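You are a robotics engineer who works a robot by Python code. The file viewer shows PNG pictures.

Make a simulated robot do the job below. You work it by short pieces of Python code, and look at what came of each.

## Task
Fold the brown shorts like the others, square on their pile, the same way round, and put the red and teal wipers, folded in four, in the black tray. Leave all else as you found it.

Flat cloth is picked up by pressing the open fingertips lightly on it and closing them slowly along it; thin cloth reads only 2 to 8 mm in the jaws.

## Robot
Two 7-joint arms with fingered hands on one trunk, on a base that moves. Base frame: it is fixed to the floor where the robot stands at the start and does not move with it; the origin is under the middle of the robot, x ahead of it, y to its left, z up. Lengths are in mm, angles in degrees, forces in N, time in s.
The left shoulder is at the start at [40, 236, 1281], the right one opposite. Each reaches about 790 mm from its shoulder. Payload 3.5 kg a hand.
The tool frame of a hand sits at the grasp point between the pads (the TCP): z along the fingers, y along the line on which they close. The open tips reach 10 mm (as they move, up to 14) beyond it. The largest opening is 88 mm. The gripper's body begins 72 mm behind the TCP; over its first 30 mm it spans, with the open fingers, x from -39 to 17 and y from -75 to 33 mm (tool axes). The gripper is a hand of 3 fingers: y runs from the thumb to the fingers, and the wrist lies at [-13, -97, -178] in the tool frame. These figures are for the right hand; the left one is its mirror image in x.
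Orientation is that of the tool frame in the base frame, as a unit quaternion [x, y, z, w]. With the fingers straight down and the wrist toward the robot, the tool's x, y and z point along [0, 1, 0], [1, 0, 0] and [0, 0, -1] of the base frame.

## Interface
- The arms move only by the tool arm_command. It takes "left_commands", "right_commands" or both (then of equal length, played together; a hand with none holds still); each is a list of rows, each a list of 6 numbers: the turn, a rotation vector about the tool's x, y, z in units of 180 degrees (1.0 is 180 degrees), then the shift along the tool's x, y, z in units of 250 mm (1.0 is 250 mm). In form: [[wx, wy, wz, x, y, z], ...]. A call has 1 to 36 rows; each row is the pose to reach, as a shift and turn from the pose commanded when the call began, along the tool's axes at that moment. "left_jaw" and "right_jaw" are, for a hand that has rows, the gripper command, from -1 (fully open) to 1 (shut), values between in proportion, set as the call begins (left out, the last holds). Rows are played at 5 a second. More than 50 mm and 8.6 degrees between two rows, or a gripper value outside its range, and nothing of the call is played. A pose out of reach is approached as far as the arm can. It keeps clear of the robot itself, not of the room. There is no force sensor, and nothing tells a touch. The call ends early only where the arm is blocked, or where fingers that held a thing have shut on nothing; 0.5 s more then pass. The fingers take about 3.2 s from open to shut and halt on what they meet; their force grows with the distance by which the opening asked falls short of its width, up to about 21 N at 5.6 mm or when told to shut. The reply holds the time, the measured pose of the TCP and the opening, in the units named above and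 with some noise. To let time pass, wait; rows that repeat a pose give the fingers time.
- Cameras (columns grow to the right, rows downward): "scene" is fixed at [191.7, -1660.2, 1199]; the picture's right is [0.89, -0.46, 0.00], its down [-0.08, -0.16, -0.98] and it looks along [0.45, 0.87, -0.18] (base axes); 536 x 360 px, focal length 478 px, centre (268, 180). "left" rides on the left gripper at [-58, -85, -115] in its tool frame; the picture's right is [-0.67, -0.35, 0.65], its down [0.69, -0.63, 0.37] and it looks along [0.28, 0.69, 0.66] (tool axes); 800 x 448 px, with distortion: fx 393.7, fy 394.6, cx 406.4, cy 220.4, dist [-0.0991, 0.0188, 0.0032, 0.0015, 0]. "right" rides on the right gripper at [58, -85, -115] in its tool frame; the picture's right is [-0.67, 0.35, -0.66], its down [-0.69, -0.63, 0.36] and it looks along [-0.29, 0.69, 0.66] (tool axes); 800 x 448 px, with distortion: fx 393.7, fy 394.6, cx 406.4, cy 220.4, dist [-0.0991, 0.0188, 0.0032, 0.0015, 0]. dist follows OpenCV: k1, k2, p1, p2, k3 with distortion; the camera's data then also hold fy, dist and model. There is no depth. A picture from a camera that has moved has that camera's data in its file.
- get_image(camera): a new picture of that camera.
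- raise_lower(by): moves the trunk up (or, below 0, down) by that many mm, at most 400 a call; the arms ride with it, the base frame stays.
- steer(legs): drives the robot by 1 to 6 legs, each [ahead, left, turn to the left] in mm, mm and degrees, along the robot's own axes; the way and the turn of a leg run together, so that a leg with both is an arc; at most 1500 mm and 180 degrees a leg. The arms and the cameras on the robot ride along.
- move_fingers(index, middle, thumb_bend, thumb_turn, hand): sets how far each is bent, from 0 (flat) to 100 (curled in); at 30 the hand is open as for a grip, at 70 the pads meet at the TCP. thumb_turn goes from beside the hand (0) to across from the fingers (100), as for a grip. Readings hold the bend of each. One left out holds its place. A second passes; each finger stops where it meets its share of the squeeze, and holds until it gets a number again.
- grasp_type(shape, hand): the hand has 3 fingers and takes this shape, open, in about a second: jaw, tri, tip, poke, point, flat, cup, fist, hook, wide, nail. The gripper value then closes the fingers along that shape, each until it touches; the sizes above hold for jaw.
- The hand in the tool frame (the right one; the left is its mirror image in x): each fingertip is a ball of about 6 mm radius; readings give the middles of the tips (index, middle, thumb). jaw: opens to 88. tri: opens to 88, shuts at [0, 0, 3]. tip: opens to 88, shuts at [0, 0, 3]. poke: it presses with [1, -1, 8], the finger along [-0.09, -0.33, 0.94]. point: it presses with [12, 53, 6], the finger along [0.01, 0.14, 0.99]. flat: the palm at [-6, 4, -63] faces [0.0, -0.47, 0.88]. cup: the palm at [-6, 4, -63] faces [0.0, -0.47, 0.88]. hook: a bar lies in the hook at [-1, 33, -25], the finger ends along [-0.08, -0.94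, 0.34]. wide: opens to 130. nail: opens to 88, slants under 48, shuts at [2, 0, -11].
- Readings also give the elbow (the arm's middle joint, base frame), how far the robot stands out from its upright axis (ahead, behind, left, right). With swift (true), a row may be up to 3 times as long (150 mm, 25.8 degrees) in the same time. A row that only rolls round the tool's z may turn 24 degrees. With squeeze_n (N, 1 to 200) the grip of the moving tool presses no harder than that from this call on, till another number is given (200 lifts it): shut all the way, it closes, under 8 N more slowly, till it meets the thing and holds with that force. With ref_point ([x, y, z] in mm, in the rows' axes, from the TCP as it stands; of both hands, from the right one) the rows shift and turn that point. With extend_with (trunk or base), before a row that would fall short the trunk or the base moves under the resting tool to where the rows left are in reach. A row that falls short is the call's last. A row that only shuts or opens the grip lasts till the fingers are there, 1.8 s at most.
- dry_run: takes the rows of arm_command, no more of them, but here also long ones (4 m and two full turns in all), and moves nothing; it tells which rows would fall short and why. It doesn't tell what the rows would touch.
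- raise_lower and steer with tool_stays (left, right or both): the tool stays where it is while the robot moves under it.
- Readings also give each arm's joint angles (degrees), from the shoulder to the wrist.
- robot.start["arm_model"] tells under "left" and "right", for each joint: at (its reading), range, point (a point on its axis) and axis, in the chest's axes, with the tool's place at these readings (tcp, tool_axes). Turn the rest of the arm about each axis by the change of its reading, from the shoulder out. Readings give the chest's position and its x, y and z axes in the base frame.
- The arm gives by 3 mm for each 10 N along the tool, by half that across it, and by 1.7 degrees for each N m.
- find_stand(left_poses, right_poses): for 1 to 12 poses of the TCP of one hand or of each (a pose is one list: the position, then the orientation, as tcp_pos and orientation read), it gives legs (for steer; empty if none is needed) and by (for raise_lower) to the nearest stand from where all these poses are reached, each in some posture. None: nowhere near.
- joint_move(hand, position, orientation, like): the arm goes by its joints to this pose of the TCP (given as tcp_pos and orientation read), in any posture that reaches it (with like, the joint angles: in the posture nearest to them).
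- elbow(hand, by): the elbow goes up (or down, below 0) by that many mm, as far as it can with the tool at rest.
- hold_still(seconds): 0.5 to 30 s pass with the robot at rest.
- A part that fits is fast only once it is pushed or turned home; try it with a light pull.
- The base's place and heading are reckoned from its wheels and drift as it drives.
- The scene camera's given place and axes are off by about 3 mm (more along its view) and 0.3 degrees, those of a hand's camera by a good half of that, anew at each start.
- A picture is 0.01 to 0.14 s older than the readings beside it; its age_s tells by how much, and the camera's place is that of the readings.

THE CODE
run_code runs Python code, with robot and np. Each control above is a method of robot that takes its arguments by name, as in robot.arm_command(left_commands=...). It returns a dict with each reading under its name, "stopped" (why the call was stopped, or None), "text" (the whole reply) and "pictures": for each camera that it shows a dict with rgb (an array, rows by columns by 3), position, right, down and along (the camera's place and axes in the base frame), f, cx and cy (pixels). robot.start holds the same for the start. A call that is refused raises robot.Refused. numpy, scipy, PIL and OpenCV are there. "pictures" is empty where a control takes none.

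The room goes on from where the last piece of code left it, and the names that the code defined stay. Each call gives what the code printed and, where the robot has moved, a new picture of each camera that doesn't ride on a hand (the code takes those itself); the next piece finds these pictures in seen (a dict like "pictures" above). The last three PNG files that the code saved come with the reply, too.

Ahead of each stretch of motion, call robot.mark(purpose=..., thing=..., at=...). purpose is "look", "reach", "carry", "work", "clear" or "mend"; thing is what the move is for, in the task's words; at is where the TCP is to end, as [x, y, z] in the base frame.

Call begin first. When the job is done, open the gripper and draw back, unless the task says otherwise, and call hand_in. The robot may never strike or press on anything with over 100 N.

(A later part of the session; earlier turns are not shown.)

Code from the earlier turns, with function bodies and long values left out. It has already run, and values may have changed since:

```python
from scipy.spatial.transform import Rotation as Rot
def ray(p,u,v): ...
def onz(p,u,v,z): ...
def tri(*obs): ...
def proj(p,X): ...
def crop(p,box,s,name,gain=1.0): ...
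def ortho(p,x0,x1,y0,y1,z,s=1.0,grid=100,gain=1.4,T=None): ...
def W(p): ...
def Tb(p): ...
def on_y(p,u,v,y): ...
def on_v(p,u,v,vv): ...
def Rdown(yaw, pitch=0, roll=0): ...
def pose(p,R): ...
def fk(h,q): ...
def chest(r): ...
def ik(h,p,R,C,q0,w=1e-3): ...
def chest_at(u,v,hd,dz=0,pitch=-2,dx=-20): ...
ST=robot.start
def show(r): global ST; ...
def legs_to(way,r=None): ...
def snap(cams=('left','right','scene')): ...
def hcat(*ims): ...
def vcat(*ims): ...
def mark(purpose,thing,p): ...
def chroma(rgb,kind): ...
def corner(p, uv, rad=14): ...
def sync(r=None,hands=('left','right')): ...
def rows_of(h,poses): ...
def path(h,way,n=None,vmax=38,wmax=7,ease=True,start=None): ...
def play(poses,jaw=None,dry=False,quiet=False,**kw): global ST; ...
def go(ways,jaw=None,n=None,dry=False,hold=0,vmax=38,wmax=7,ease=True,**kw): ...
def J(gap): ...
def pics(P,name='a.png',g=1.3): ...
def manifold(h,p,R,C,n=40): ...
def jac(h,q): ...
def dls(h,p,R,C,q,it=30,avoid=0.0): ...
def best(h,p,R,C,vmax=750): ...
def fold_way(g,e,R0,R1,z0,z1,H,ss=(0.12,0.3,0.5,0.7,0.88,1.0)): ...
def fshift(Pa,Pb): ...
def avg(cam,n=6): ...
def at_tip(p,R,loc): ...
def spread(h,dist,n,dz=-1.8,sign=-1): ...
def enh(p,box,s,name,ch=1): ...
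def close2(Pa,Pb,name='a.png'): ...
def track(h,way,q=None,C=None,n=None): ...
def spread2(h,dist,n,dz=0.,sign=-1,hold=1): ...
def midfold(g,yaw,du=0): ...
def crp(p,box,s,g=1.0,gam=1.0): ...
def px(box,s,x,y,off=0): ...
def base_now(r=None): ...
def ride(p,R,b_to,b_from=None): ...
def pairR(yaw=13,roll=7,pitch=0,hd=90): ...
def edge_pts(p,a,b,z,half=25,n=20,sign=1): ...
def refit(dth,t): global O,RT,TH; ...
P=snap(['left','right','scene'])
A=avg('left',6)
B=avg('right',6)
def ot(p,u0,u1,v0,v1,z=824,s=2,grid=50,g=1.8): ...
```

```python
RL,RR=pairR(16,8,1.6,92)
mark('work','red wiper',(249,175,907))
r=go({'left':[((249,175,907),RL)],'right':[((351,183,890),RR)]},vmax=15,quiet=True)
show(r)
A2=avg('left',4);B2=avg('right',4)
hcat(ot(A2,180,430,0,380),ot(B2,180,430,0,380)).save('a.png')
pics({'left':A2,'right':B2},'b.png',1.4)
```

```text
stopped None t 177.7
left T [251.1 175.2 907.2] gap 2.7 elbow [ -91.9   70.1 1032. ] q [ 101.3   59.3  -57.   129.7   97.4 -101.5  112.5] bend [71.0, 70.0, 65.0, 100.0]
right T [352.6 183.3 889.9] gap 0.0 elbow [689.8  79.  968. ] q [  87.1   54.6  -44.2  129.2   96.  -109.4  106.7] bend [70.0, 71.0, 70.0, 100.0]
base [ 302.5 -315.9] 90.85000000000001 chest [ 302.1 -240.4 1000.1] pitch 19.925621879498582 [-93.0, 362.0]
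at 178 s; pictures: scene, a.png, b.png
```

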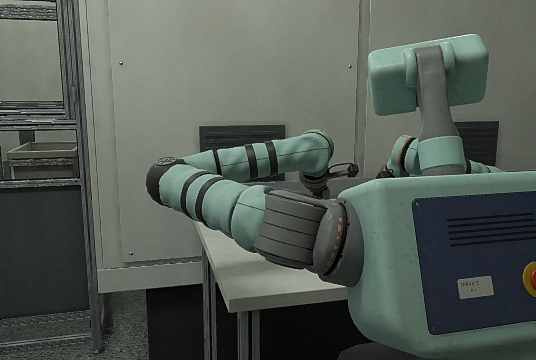

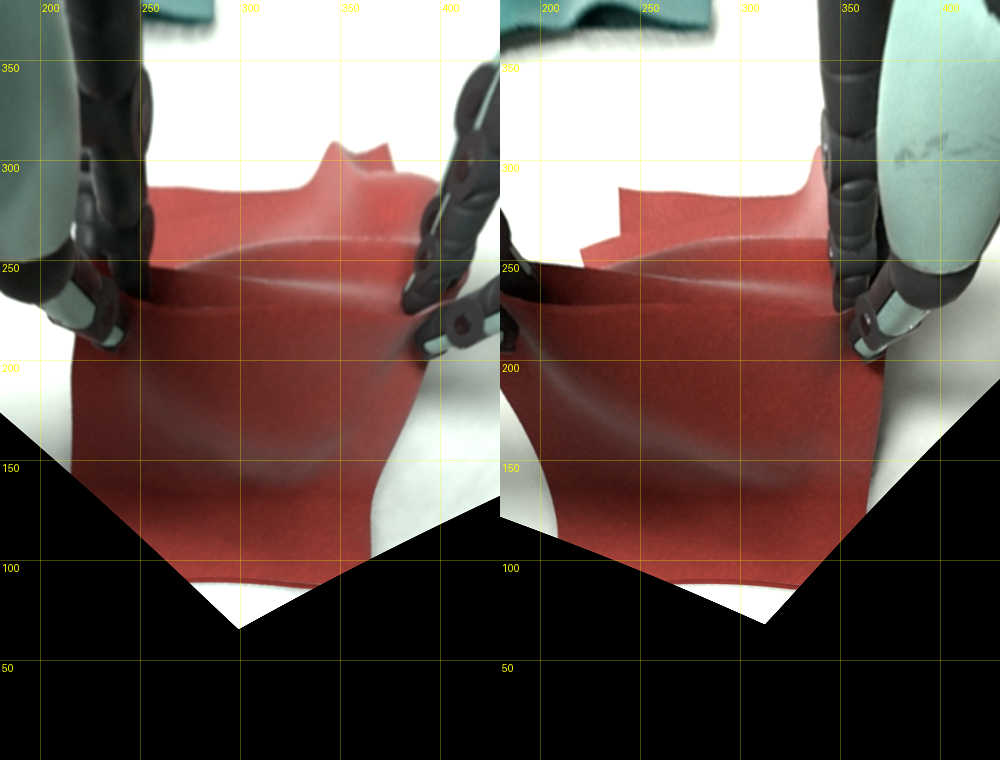

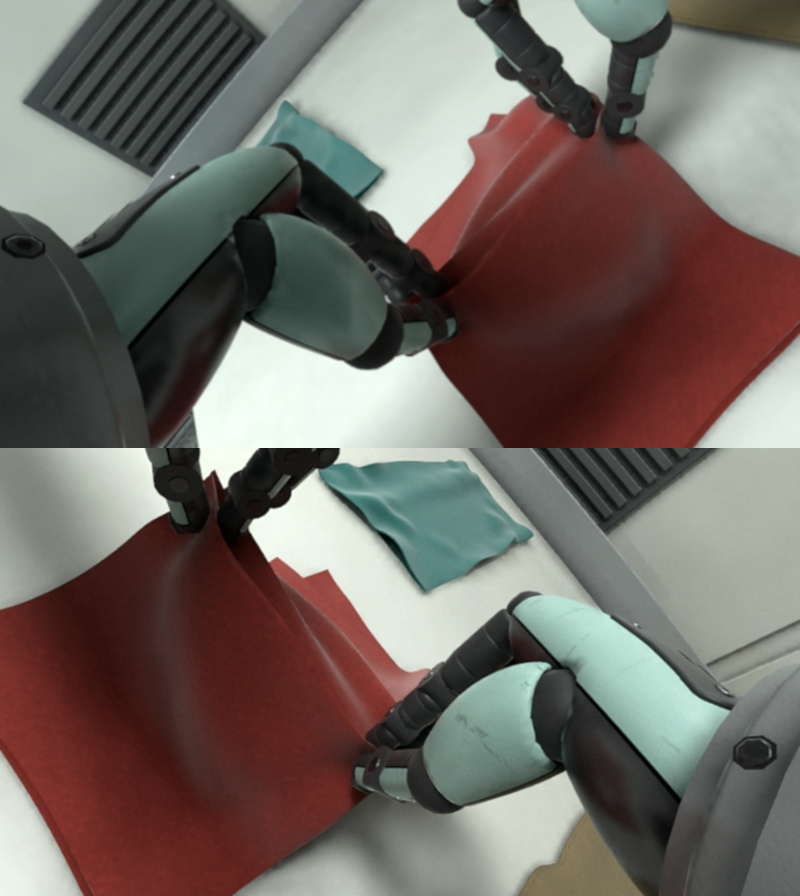

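```python
mark('work','red wiper',(300,179,1000))
r=go({'left':[((249,175,940),RL),((248,177,1000),RL)],'right':[((351,183,938),RR),((352,181,1000),RR)]},vmax=22,quiet=True)
show(r)
A2=avg('left',4);B2=avg('right',4)
pics({'left':A2,'right':B2},'b.png',1.5)
```

```text
stopped None t 179.9
left T [ 250.2  176.6 1000.2] gap 2.7 elbow [ -84.4   62.3 1090. ] q [ 114.1   61.   -53.5  121.7  114.2 -106.3  109.5] bend [71.0, 70.0, 65.0, 100.0]
right T [353.4 181.8 999.5] gap 0.0 elbow [ 680.1   82.3 1052. ] q [ 104.9   57.9  -42.2  121.2  115.9 -114.5  107.7] bend [70.0, 71.0, 70.0, 100.0]
base [ 302.5 -315.9] 90.85000000000001 chest [ 302.2 -240.1  999.4] pitch 19.986577796210273 [-93.0, 362.0]
at 181 s; pictures: scene, b.png
```

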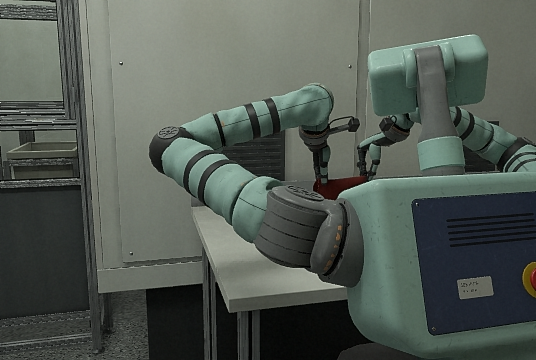

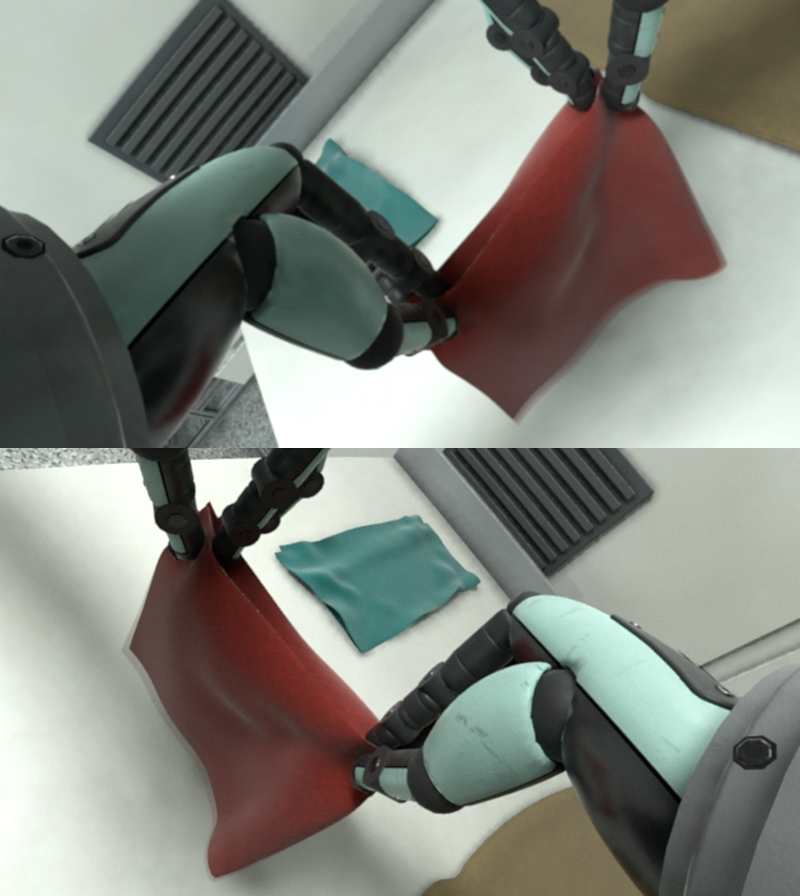

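```python
A2=avg('left',3);B2=avg('right',3)
pics({'left':A2,'right':B2},'b.png',1.6)
RLt,RRt=pairR(16,8,-5,90)
for uc in (1290,1450):
    r=robot.find_stand(left_poses=[pose((uc-52,465,990),RLt),pose((uc-52,595,845),RLt)],right_poses=[pose((uc+52,465,990),RRt),pose((uc+52,595,845),RRt)])
    print(r['text'][:400])
```

```text
legs: [[225.0, -975.0, 0.0]]
by: 100.0
legs: None
by: None
at 181 s; pictures: scene, b.png
```

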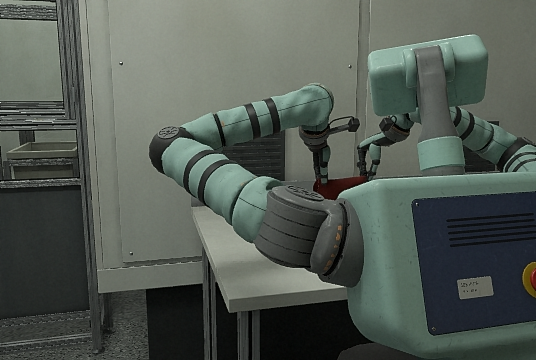

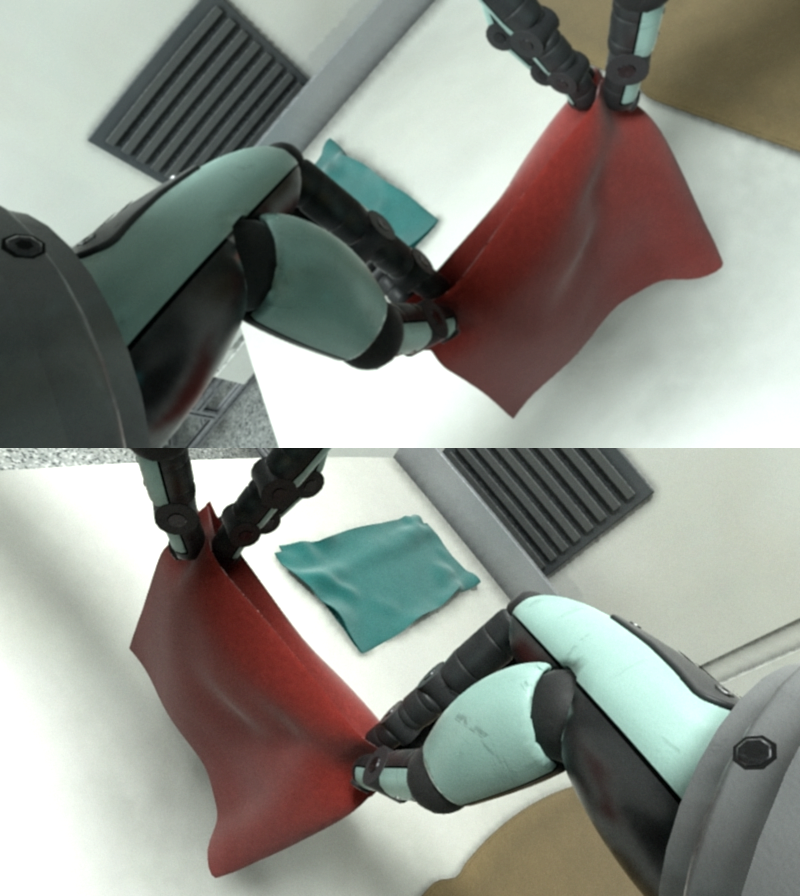

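```python
print(tri((A2,514,416),(B2,131,202)),Tb(tri((A2,514,416),(B2,131,202))[0]),Tb(tri((A2,721,265),(B2,215,428))[0]))
mark('carry','red wiper',(1400,270,1060))
r=go({'left':[((248,225,1060),RL)],'right':[((352,229,1060),RR)]},vmax=25,quiet=True)
r=robot.steer(legs=legs_to([(1400,-285,90)]));sync(r);show(r)
A2=avg('left',3);B2=avg('right',3)
pics({'left':A2,'right':B2},'b.png',1.4)
```

```text
(array([ 736.3, -758.9,  878.7]), [0.4891972686795747, 0.4891972686796099]) [220.8 163.8 878.7] [356.6 130.5 885.3]
stopped None t 188.3
left T [1348.7  255.4 1059.5] gap 2.7 elbow [1035.   103.2 1110. ] q [ 119.5   57.3  -52.5  104.6  118.5 -109.2   98.7] bend [71.0, 70.0, 65.0, 100.0]
right T [1452.1  257.7 1059.4] gap 0.0 elbow [1752.5  112.8 1076. ] q [ 111.3   54.   -40.9  104.1  119.4 -118.4   98.3] bend [70.0, 71.0, 70.0, 100.0]
base [1392.6 -287. ] 89.65 chest [1392.7 -210.5  999.1] pitch 20.035359513608835 [-92.0, 363.0]
at 190 s; pictures: scene, b.png
```

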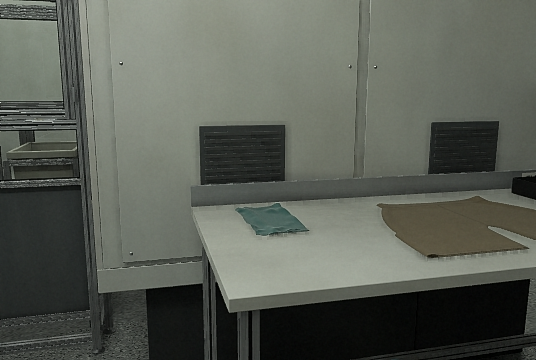

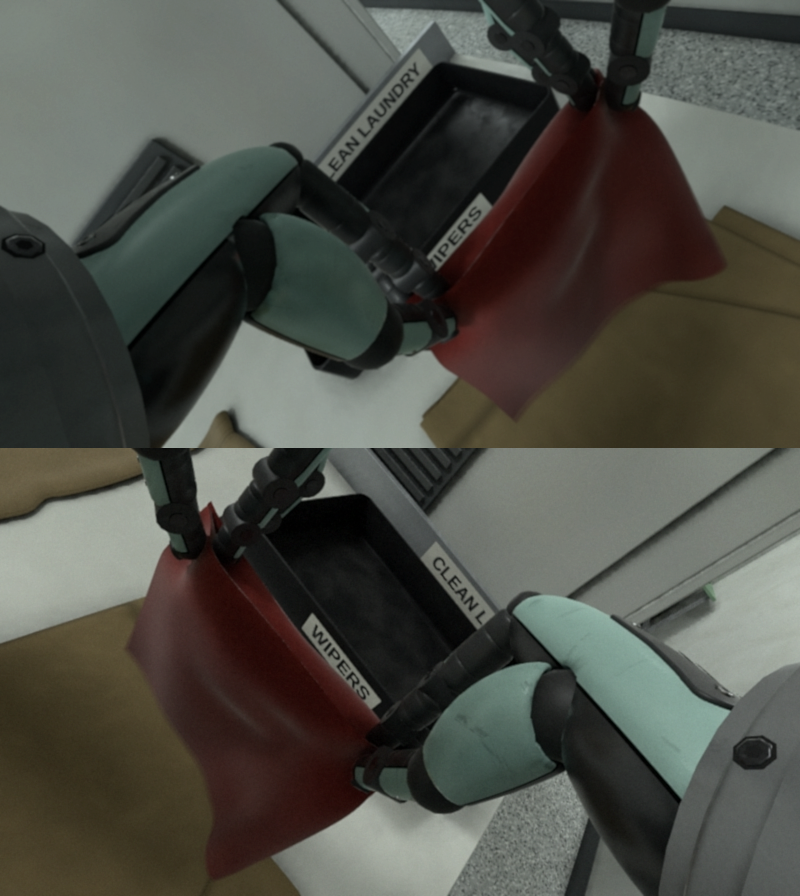

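```python
A3=avg('left',6);B3=avg('right',6)
vcat(hcat(ot(A3,1100,1700,350,800,885,1.2,50,2.2),ot(B3,1100,1700,350,800,885,1.2,50,2.2)),hcat(ot(A3,1100,1700,0,800,823,1.2,50,1.6),ot(B3,1100,1700,0,800,823,1.2,50,1.6))).save('a.png')
vcat(crp(A3,(280,0,620,300),3,2.0),crp(B3,(220,20,560,300),3,2.0)).save('b.png')
```

```text
at 190 s; pictures: a.png, b.png
```

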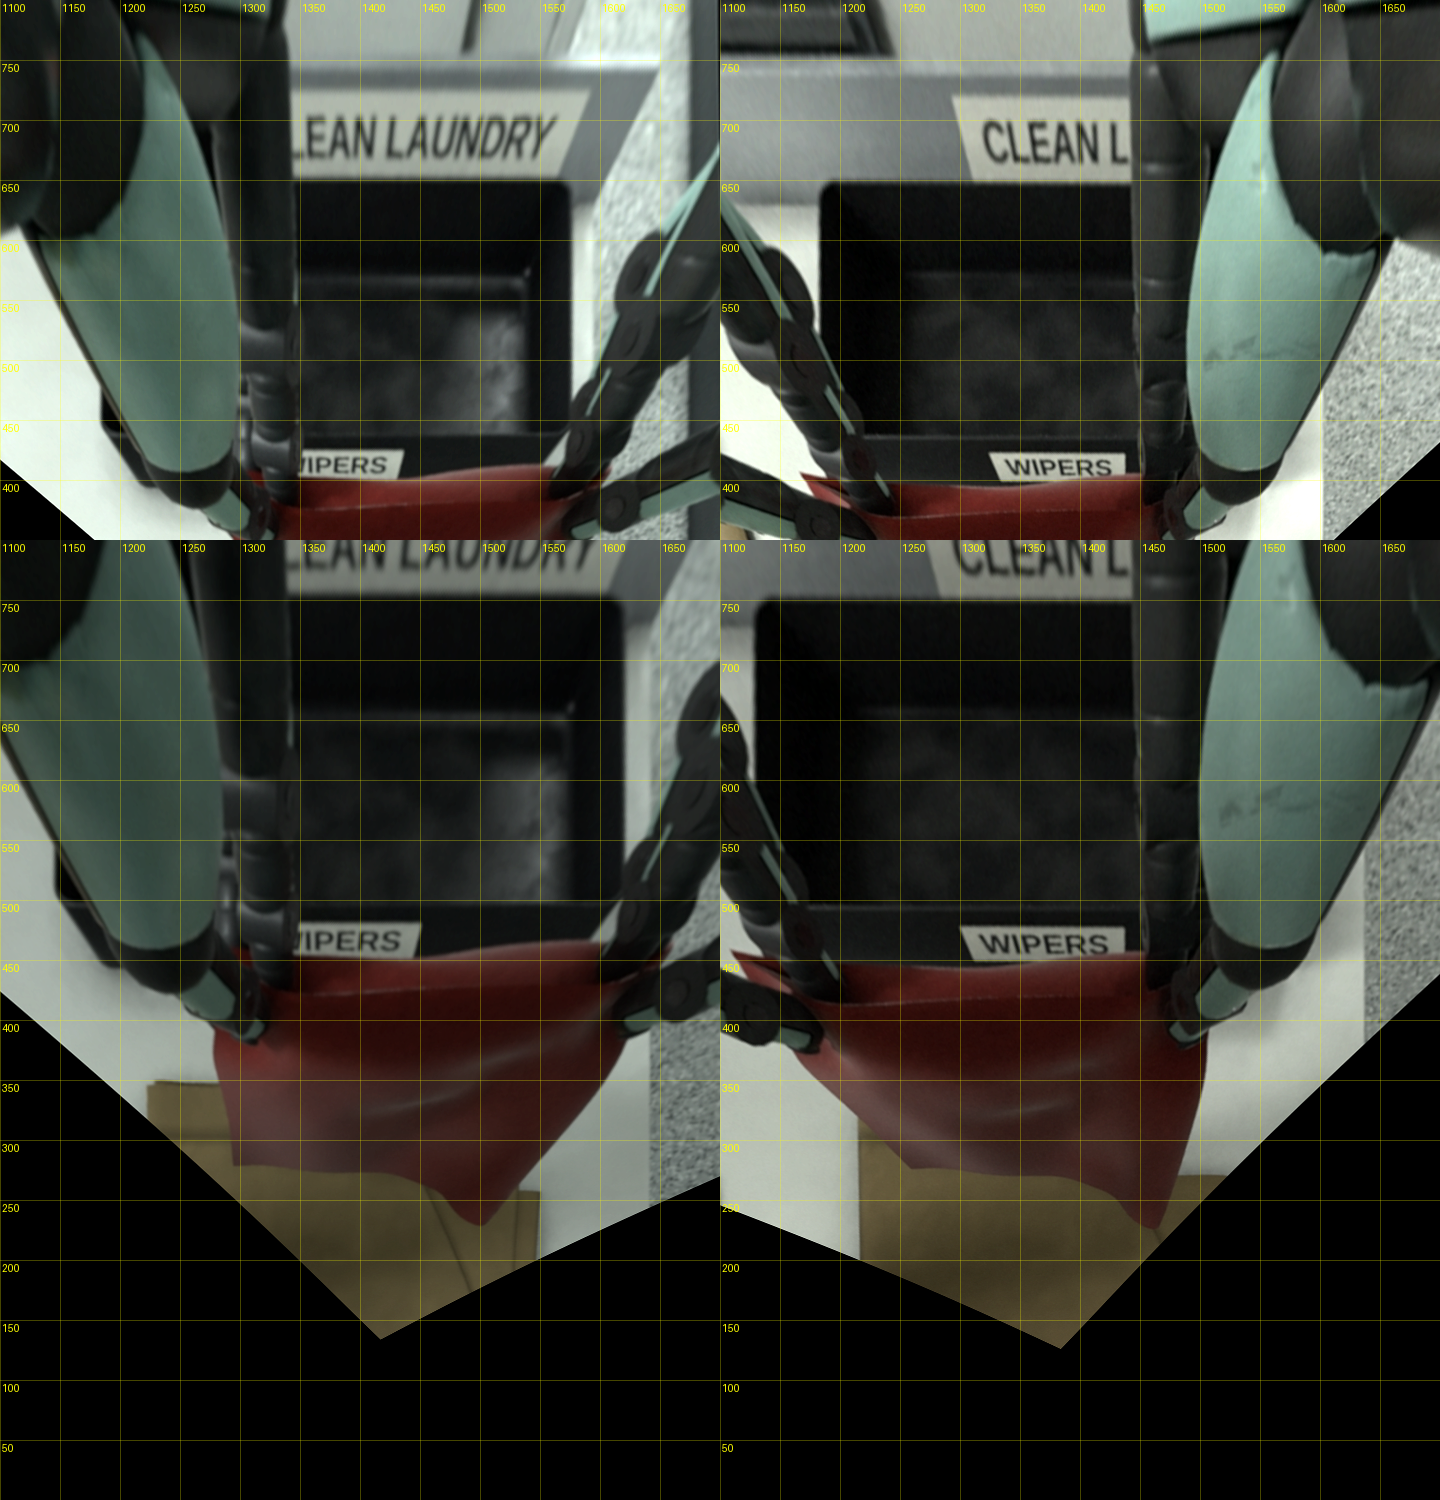

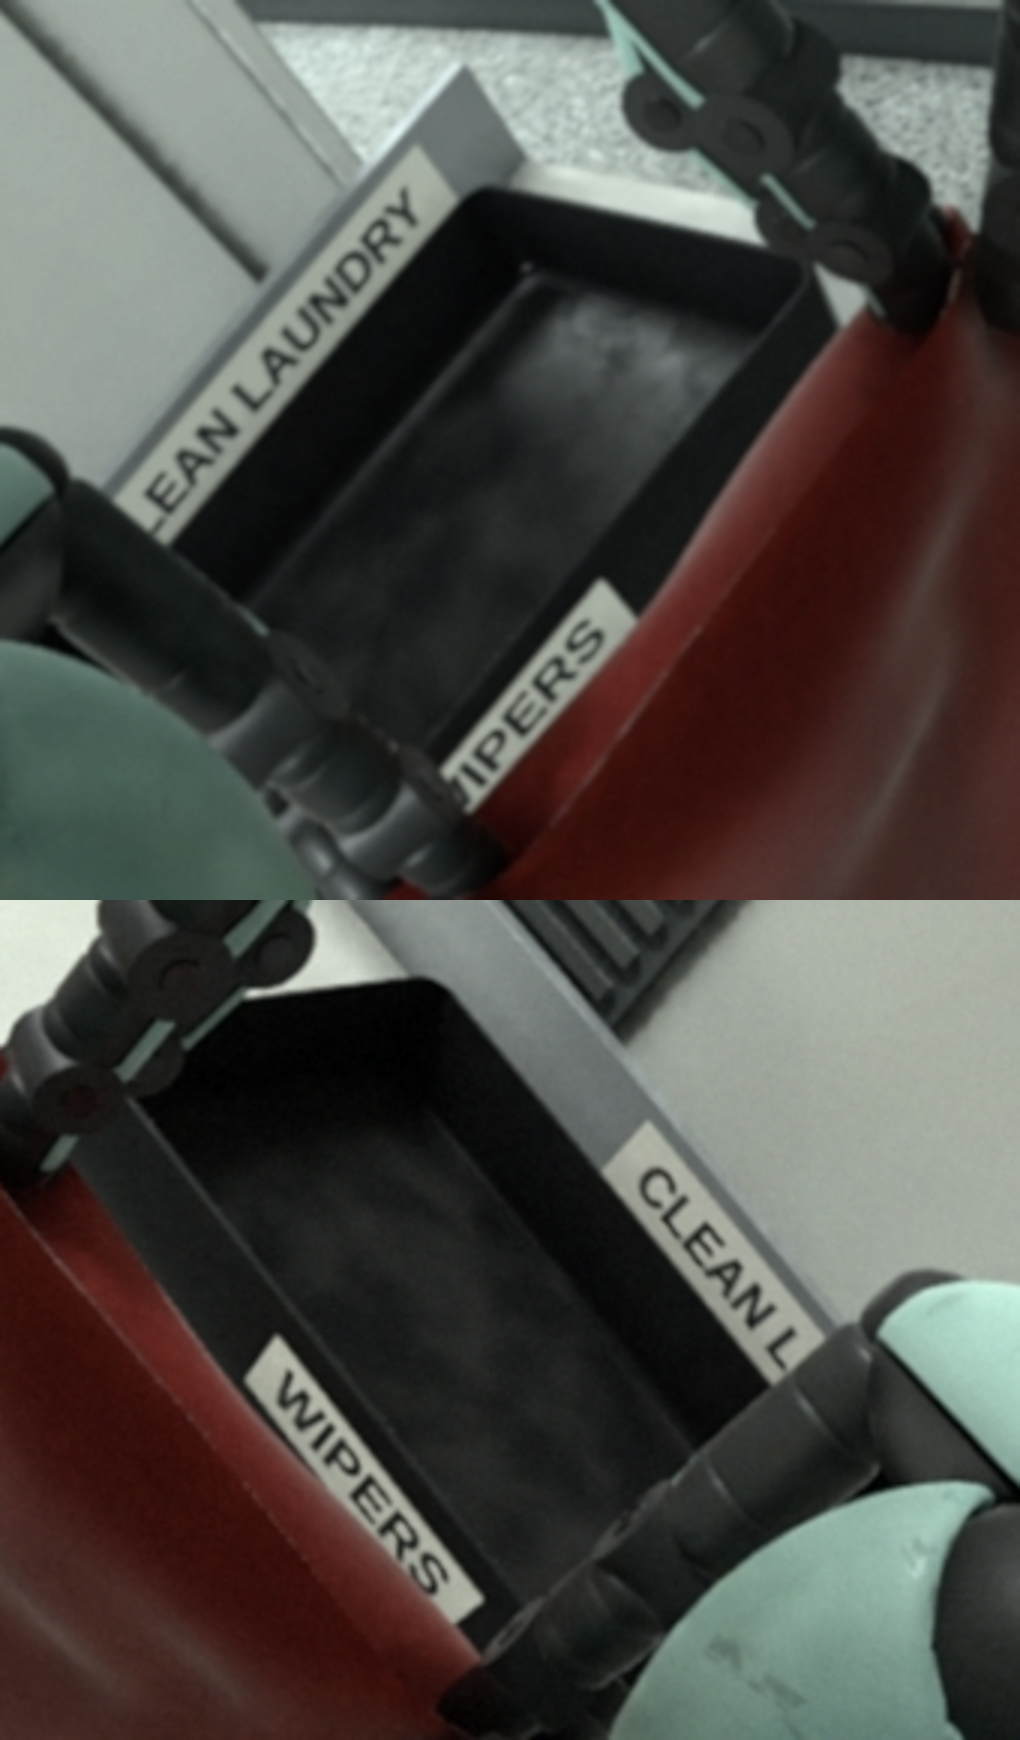

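```python
pR=np.array(ST['right_tcp_pos']);RRr=Rot.from_quat(ST['right_orientation']).as_matrix()
def in_tool(p,u,v,x=0):
    o,d=ray(p,u,v);o=RRr.T@(o-pR);d=RRr.T@d;return o+d*(x-o[0])/d[0]
for (x,y) in [(915,335),(868,295),(757,220),(625,105),(600,10),(985,325),(1000,120)]:
    print((x,y),in_tool(A3,280+x/3,y/3,-5))
# rim height from the two cameras: label corner and rim corners
print(Tb(tri((A3,280+603/3,578/3),(B3,220+485/3,20+(1598-900)/3))[0]))
for z in (873,877,881,885): print(z,Tb(onz(A3,280+490/3,186/3,z)),Tb(onz(A3,280+803/3,262/3,z)),Tb(onz(B3,220+430/3,20+78/3,z)))
print(Tb(onz(A3,280+527/3,267/3,830)),Tb(onz(A3,280+530/3,162/3,822)),Tb(onz(A3,280+465/3,65/3,895)))
```

```text
(915, 335) [-5.   4.1 14. ]
(868, 295) [-5.   9.6  6.6]
(757, 220) [-5.  23.2 -7.3]
(625, 105) [ -5.   37.3 -28.2]
(600, 10) [ -5.   35.2 -42.6]
(985, 325) [-5.  -6.4 11.7]
(1000, 120) [ -5.  -13.  -20.4]
[1437.4  427.   880.7]
873 [1583.3  657.4  873. ] [1581.6  457.4  873. ] [1174.4  662.5  873. ]
877 [1580.4  650.9  877. ] [1578.8  453.5  877. ] [1177.9  656.   877. ]
881 [1577.6  644.4  881. ] [1576.   449.6  881. ] [1181.4  649.4  881. ]
885 [1574.8  637.8  885. ] [1573.2  445.7  885. ] [1184.8  642.9  885. ]
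[1570.9  648.8  830. ] [1640.7  724.6  822. ] [1638.  720.  895.]
at 190 s; pictures: none, as the robot has not moved
```

```python
mark('carry','red wiper',(1465,315,1060))
r=robot.steer(legs=legs_to([(1455,-228,90)]));sync(r)
r=robot.raise_lower(by=-55,tool_stays='both');sync(r);show(r)
A4=avg('left',5);B4=avg('right',5)
vcat(hcat(ot(A4,1100,1700,350,800,878,1.2,50,2.2),ot(B4,1100,1700,350,800,878,1.2,50,2.2))).save('a.png')
vcat(crp(A4,(280,0,620,300),3,2.0),crp(B4,(220,20,560,300),3,2.0)).save('b.png')
pics({'left':A4,'right':B4},'c.png',1.5)
```

```text
stopped None t 193.5
left T [1408.2  312.3 1060.6] gap 2.7 elbow [1107.4  175.1 1082. ] q [ 136.2   58.2  -52.6   98.8  130.4 -118.6  102.6] bend [71.0, 70.0, 65.0, 100.0]
right T [1511.4  315.1 1060.4] gap 0.0 elbow [1800.6  189.5 1057. ] q [ 129.7   56.2  -43.2   98.5  131.5 -125.8  103. ] bend [70.0, 71.0, 70.0, 100.0]
base [1455.1 -228.1] 90.05000000000001 chest [1455.4 -123.1  932.8] pitch 26.161318782878077 [-37.0, 418.0]
at 196 s; pictures: scene, a.png, b.png, c.png
```

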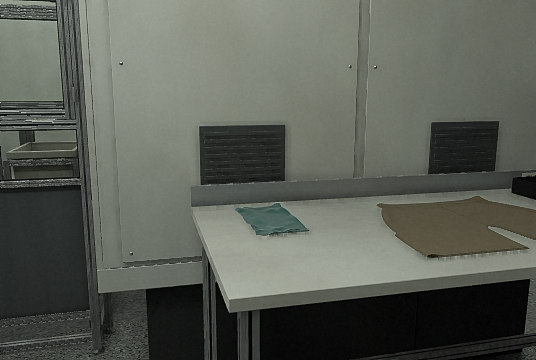

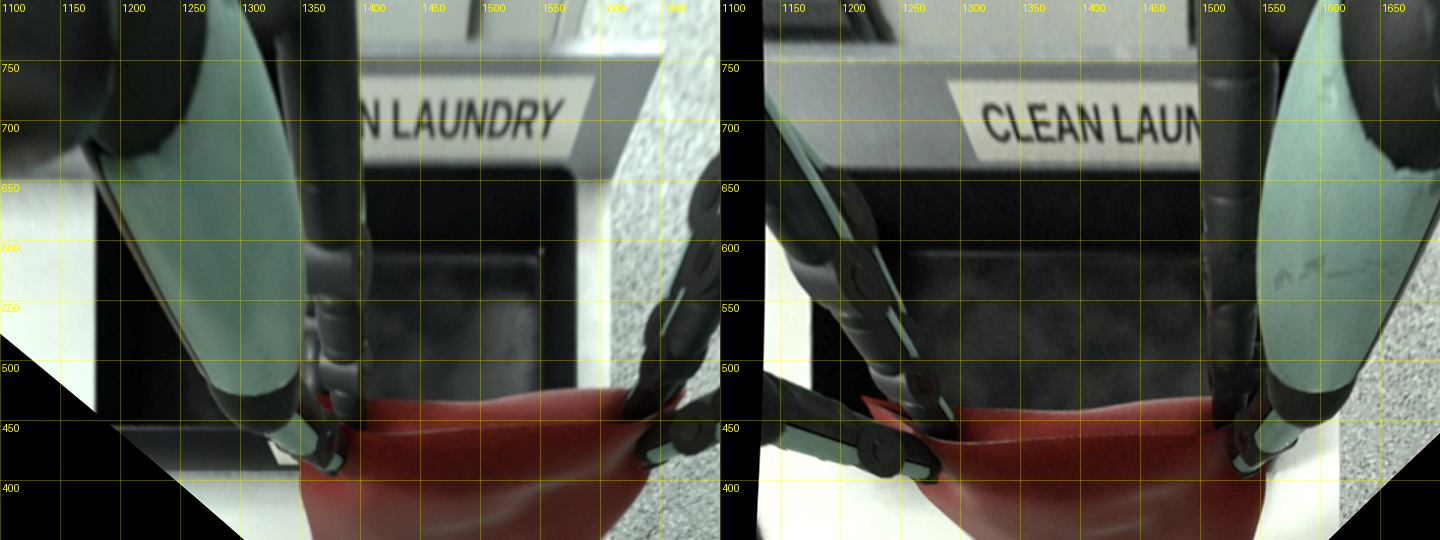

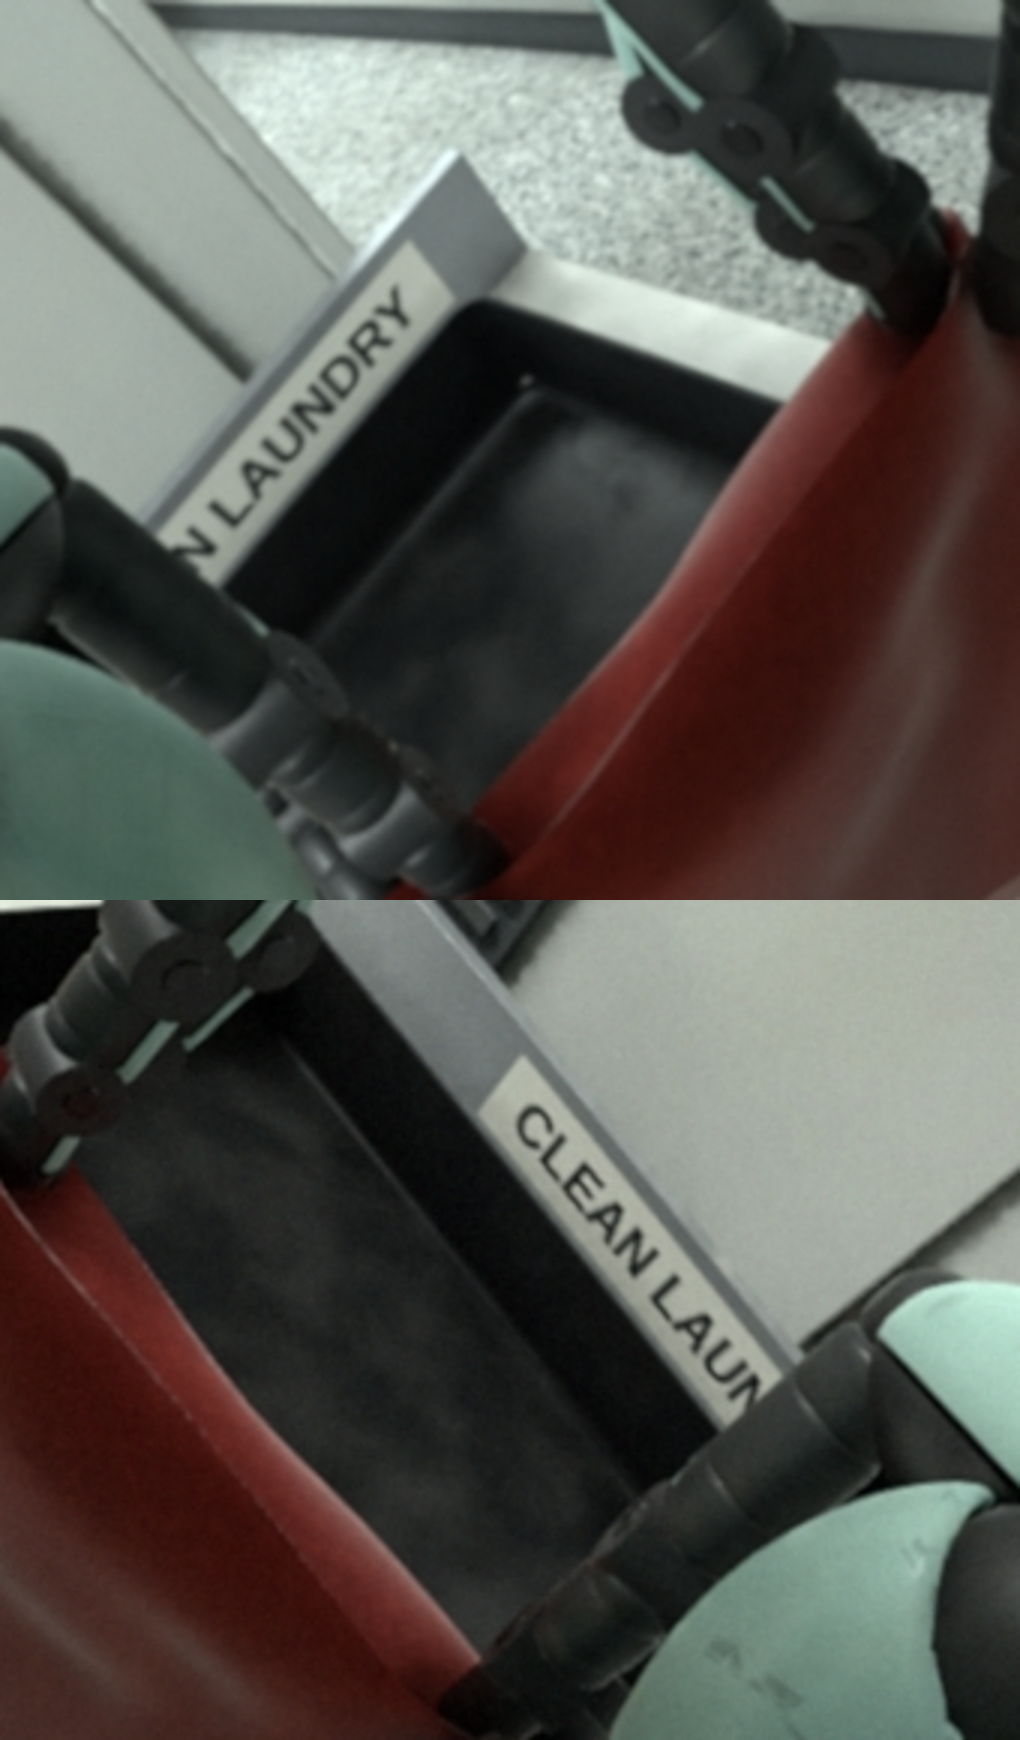

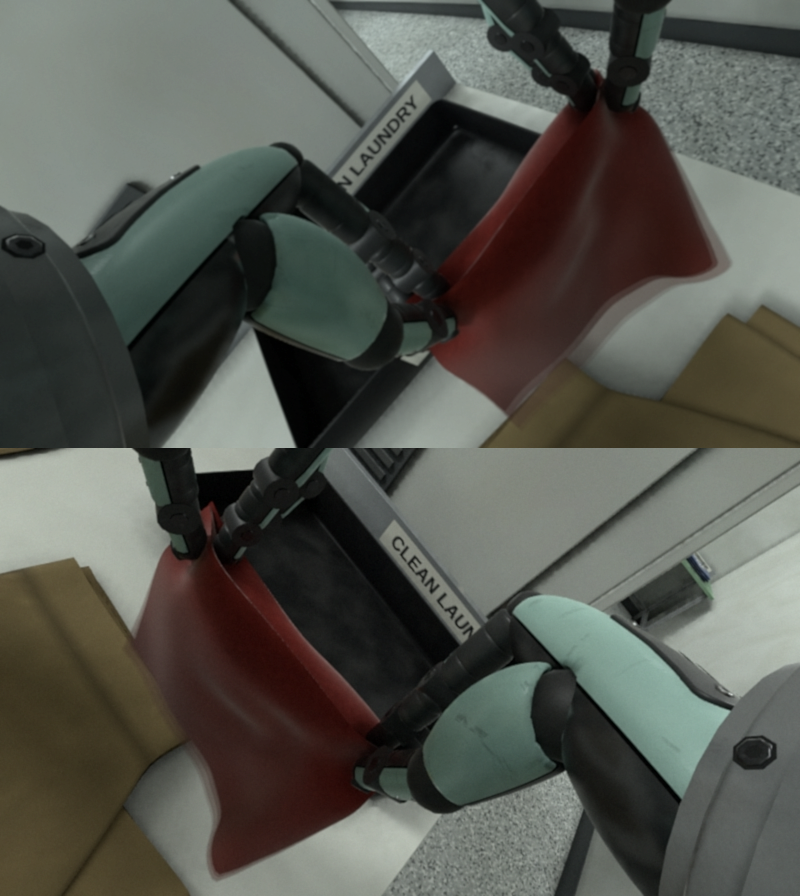

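```python
def pair_way(uc,pts,half=52,yaw=16,roll=8,hd=90,dv=0):
    L=[];Rr=[]
    for v,z,pt in pts:
        a,b=pairR(yaw,roll,pt,hd);L.append(((uc-half,v-dv,z),a));Rr.append(((uc+half,v+dv,z),b))
    return {'left':L,'right':Rr}
lay=[(400,1005,0),(455,958,-2),(502,925,-5),(546,894,-8),(579,864,-10),(595,848,-10)]
w=pair_way(1474,lay,hd=90.5)
go(w,dry=True,vmax=24)
for h in w: track(h,w[h],n=8)
```

```text
['left hand would fall short: row 17, 18, 19, 20, 21 (row 17: the arm is stretched; short by 12.0 mm and 1.0 degrees; no clear posture reaches the last pose from here; it does with the base 100.0 mm ahead and 0.0 to the left; it does with the tool turned by [27.0, -12.0, 4.0] degrees about the base axes; with extend_with the robot looks for a place from which the rows are in reach)', 'right hand would fall short: row 18, 19, 20, 21 (row 18: the arm is stretched; short by 16.0 mm and 1.0 degrees; no clear posture reaches the last pose from here; it does with the base 100.0 mm ahead and 0.0 to the left; it does with the tool turned by [30.0, 3.0, -4.0] degrees about the base axes; with extend_with the robot looks for a place from which the rows are in reach)']
   left [1413.8  337.6 1046.6] 0.0 [ 132.7   55.1  -52.1   95.3  125.7 -117.    98.9] [1116.6  192.  1064.9]
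   left [1419.5  372.4 1024.6] 0.0 [ 128.5   51.6  -51.1   90.1  119.9 -114.8   93.3] [1129.1  205.9 1044.2]
   left [1422.4  413.   994.6] 0.0 [ 123.8   47.5  -49.9   83.3  113.3 -111.6   85.8] [1143.3  219.  1019.2]
   left [1422.   455.6  957.6] 0.1 [ 119.7   42.9  -49.    74.4  106.8 -107.5   76.9] [1160.6  229.4  994.2]
   left [1422.   501.6  925.3] 0.3 [ 119.1   35.8  -48.3   57.6  102.1 -103.4   64.7] [1195.6  236.7  982.5]
   left [1422.   543.5  896. ] 0.1 [123.3  24.9 -47.5  29.7  97.7 -96.5  46.4] [1256.5  234.4  991.2]
   left [1422.   574.4  868.4] 21.6 [120.   24.5 -47.4  29.7  94.6 -93.4  44.4] [1299.   225.4  996.2]
   left [1422.  595.  848.] 37.6 [117.7  24.2 -48.   29.7  92.5 -90.3  42.6] [1297.7  228.1  983.1]
   right [1517.3  339.8 1046.1] 0.0 [ 125.5   55.5  -41.6   96.4  127.5 -124.8   98.8] [1799.6  201.  1038.1]
   right [1523.5  374.1 1023.8] 0.0 [ 120.6   53.2  -39.8   92.4  121.7 -123.3   92.9] [1794.9  210.6 1015.2]
   right [1526.4  414.1  993.5] 0.0 [ 115.8   49.4  -37.9   86.4  114.2 -120.7   85.4] [1783.3  221.3  988.8]
   right [1526.   456.5  956.9] 0.1 [ 112.1   44.2  -36.3   77.6  106.1 -116.8   76. ] [1763.8  231.   964. ]
   right [1526.   502.3  924.8] 0.2 [ 112.4   37.5  -35.4   61.7   99.  -112.1   63.6] [1730.8  238.6  956.1]
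   right [1526.   543.8  895.7] 0.0 [ 117.1   29.5  -35.1   38.2   92.  -103.9   47.3] [1683.8  240.9  969.8]
   right [1526.   574.5  868.3] 16.8 [127.4  18.8 -29.1   3.   79.  -89.4  24.3] [1653.3  238.6  975.2]
   right [1526.  595.  848.] 34.8 [125.3  18.6 -24.3   3.   71.5 -86.1  22.6] [1653.5  240.   962.1]
at 197 s; pictures: scene
```

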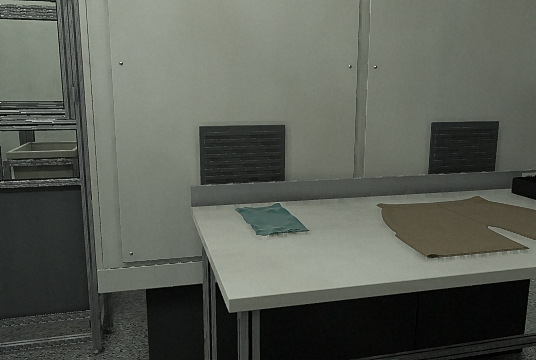

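```python
for pe in (4,8,12):
    lay=[(400,1005,2),(455,958,2),(502,925,2),(546,894,pe*0.6),(579,866,pe),(597,850,pe),(609,858,pe+2)]
    w=pair_way(1472,lay,hd=90.5)
    print(pe);go(w,dry=True,vmax=24)
for h in w: track(h,w[h],n=6)
```

```text
4
['left hand would fall short: row 22 (row 22: the arm is stretched; short by 4.0 mm and 0.0 degrees; no clear posture reaches the last pose from here; it does with the base 100.0 mm ahead and 0.0 to the left; it does with the tool turned by [28.0, 10.0, 5.0] degrees about the base axes; with extend_with the robot looks for a place from which the rows are in reach)']
8
['every row is in reach']
12
['every row is in reach']
   left [1414.9  349.8 1039.2] 0.0 [ 130.8   54.2  -51.3   94.5  122.8 -115.9   97.1] [1118.6  196.9 1056.3]
   left [1420.1  402.7 1003. ] 0.1 [ 123.7   49.4  -49.1   87.6  112.6 -111.3   87.9] [1133.8  215.5 1021.2]
   left [1420.   461.5  953.1] 0.2 [ 116.8   43.9  -47.1   78.3  101.4 -104.2   76.3] [1151.5  229.5  982. ]
   left [1420.   524.9  909.3] 0.2 [112.5  37.4 -44.9  64.9  88.9 -92.5  61.5] [1177.6  237.9  952. ]
   left [1420.   575.5  869.1] 0.1 [108.5  33.4 -44.   56.5  76.7 -76.   49.7] [1191.6  240.1  925.2]
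   left [1420.  609.  858.] 0.2 [110.6  28.5 -43.4  42.8  74.1 -66.4  38.7] [1219.3  241.6  929.2]
   right [1518.6  351.9 1038.6] 0.0 [ 123.3   54.7  -40.5   95.9  124.5 -124.    96.8] [1798.7  204.9 1028.4]
   right [1524.2  404.  1001.9] 0.1 [ 115.8   50.5  -37.1   90.3  113.6 -120.4   87.5] [1788.8  219.1  990.3]
   right [1524.   462.4  952.4] 0.2 [ 109.    43.9  -33.7   81.   100.3 -113.7   74.6] [1767.2  231.2  949.2]
   right [1524.   525.4  908.9] 0.2 [ 105.4   37.   -30.4   68.1   85.4 -101.2   58.1] [1740.1  237.7  921. ]
   right [1524.   575.7  868.9] 0.2 [101.8  33.3 -29.1  60.   72.7 -83.4  44.4] [1727.5  237.9  896.9]
   right [1524.  609.  858.] 0.1 [104.6  29.8 -28.9  47.5  69.2 -73.1  34. ] [1705.8  241.1  905.9]
at 197 s; pictures: scene
```

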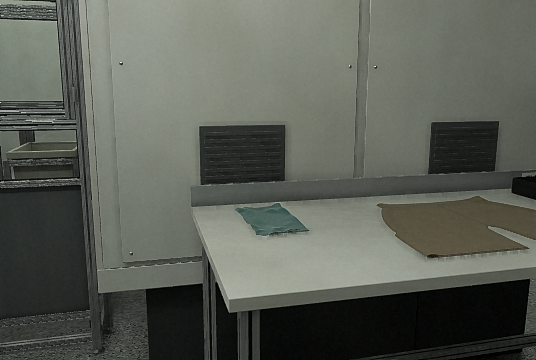

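```python
mark('carry','red wiper',(1472,596,849))
w=pair_way(1472,[(400,1005,2),(455,958,2),(500,927,2)],hd=90.5)
r=go(w,vmax=22,quiet=True);show(r)
A5=avg('left',3);B5=avg('right',3)
pics({'left':A5,'right':B5},'c.png',1.6)
```

```text
stopped None t 200.7
left T [1420.6  501.   925.9] gap 2.7 elbow [1167.4  231.5  975. ] q [116.9  41.3 -49.3  69.5  97.4 -97.4  67.9] bend [71.0, 70.0, 65.0, 100.0]
right T [1524.4  501.5  925.8] gap 0.0 elbow [1753.4  232.8  941. ] q [ 109.3   40.7  -34.5   71.9   94.5 -106.9   65.4] bend [70.0, 71.0, 70.0, 100.0]
base [1455.1 -228. ] 90.05000000000001 chest [1455.6 -120.   929.6] pitch 26.551369358859667 [-37.0, 418.0]
at 201 s; pictures: scene, c.png
```

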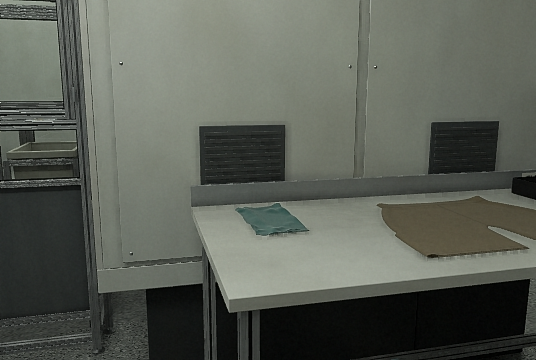

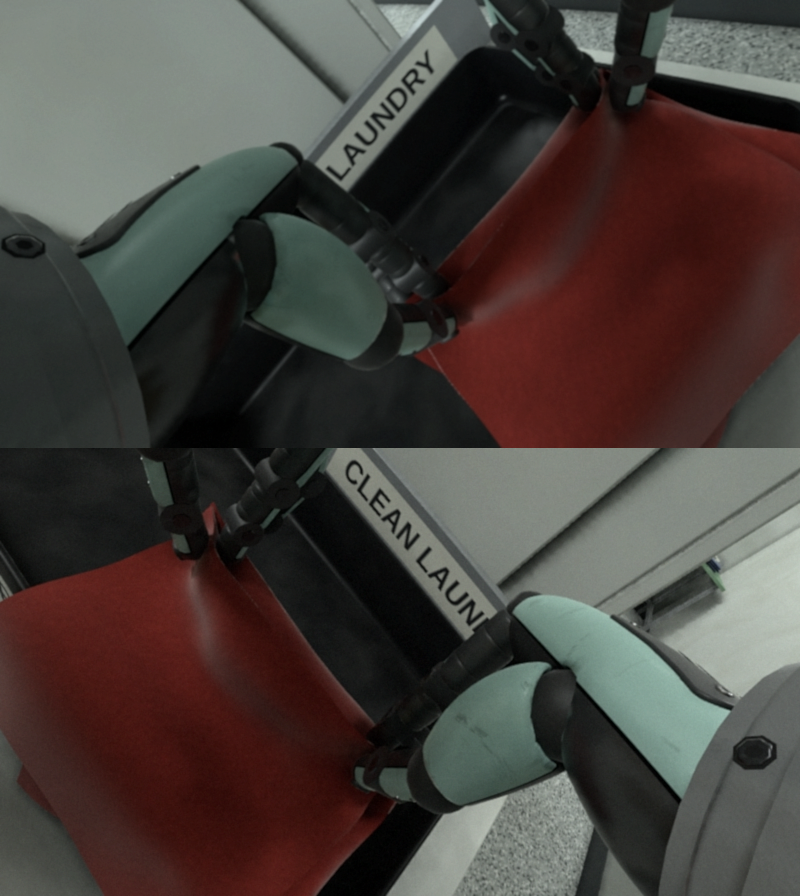

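```python
w=pair_way(1472,[(546,895,3.5),(579,866,5.5),(598,849,6)],hd=90.5)
r=go(w,vmax=18,quiet=True);show(r)
A5=avg('left',3);B5=avg('right',3)
pics({'left':A5,'right':B5},'c.png',1.6)
hcat(ot(A5,1330,1630,400,700,830),ot(B5,1330,1630,400,700,830)).save('a.png')
```

```text
stopped None t 203.6
left T [1420.6  600.1  848.5] gap 2.7 elbow [1240.3  238.5  951. ] q [116.   26.6 -47.7  34.2  84.4 -73.3  37.5] bend [71.0, 70.0, 65.0, 100.0]
right T [1524.2  599.7  848.5] gap 0.0 elbow [1695.1  240.7  929. ] q [110.1  29.3 -34.4  40.7  77.7 -79.7  35.8] bend [70.0, 71.0, 70.0, 100.0]
base [1455.1 -228. ] 90.05000000000001 chest [1455.5 -120.1  929.7] pitch 26.538559877616372 [-37.0, 418.0]
at 204 s; pictures: scene, c.png, a.png
```

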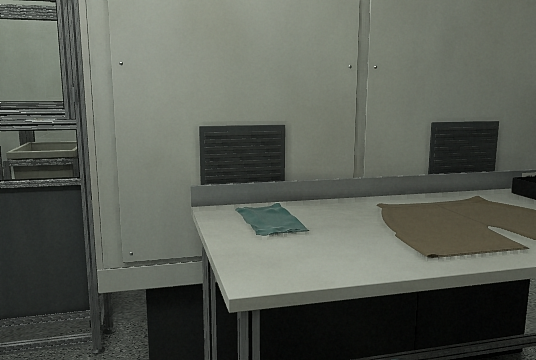

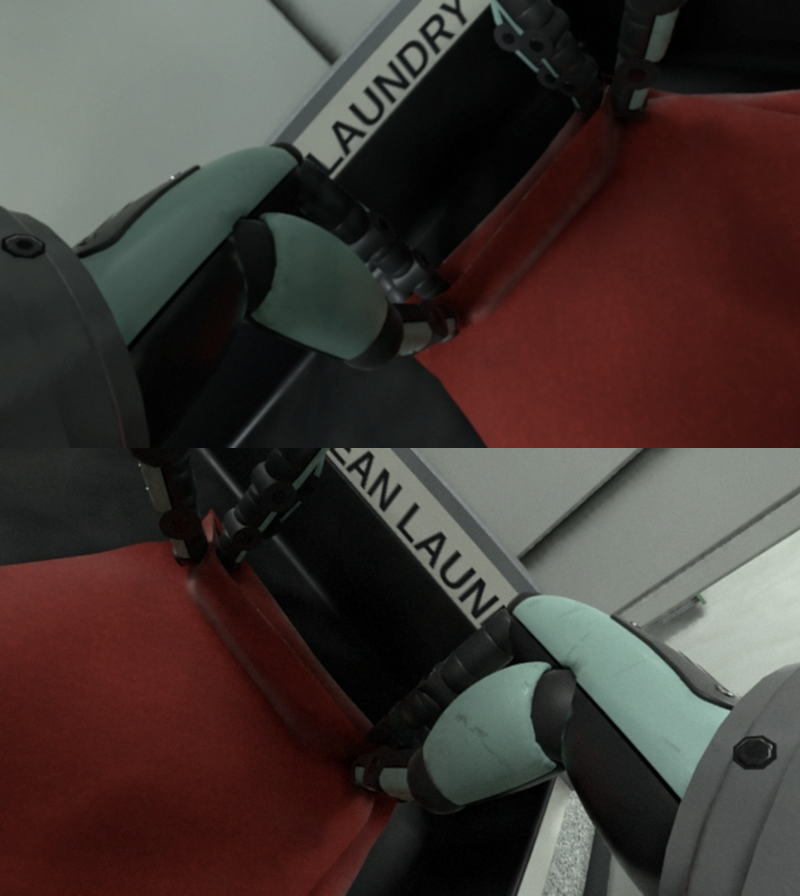

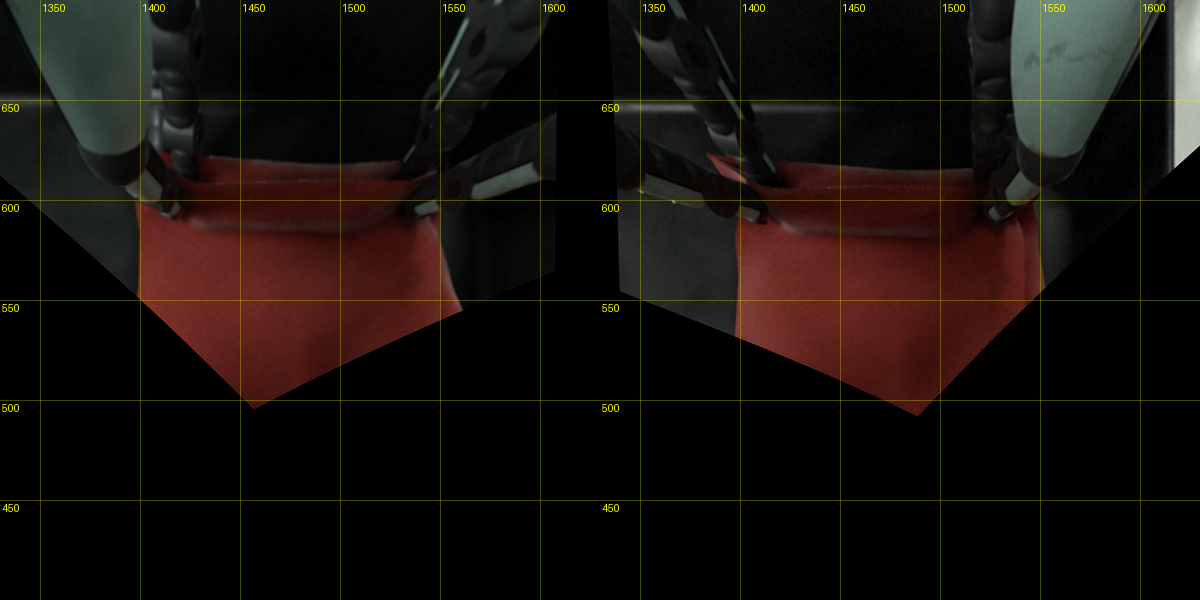

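```python
mark('clear','red wiper',(1472,610,900))
w=pair_way(1472,[(608,856,7)],hd=90.5)
r=go(w,jaw={'left':J(38),'right':J(38)},n=7,quiet=True)
A5=avg('left',2);B5=avg('right',2)
w=pair_way(1472,[(610,880,7),(607,900,7)],hd=90.5)
r=go(w,vmax=14,quiet=True);show(r)
A6=avg('left',3);B6=avg('right',3)
pics({'left':A5,'right':B5},'b.png',1.7)
pics({'left':A6,'right':B6},'c.png',1.7)
hcat(ot(A6,1330,1630,400,700,830),ot(B6,1330,1630,400,700,830)).save('a.png')
```

```text
stopped None t 207.4
left T [1420.8  612.5  866.7] gap 38.1 elbow [1288.   227.7  985. ] q [123.6  19.1 -46.3  12.4  86.8 -68.3  23.2] bend [52.0, 53.0, 52.0, 100.0]
right T [1524.5  611.3  877.4] gap 36.2 elbow [1669.1  238.   965. ] q [117.1  26.  -33.1  27.   78.3 -77.   27.4] bend [52.0, 53.0, 53.0, 100.0]
base [1455.1 -228. ] 90.05000000000001 chest [1455.7 -120.6  931.7] pitch 26.365771394590833 [-37.0, 418.0]
at 207 s; pictures: scene, b.png, c.png, a.png
```

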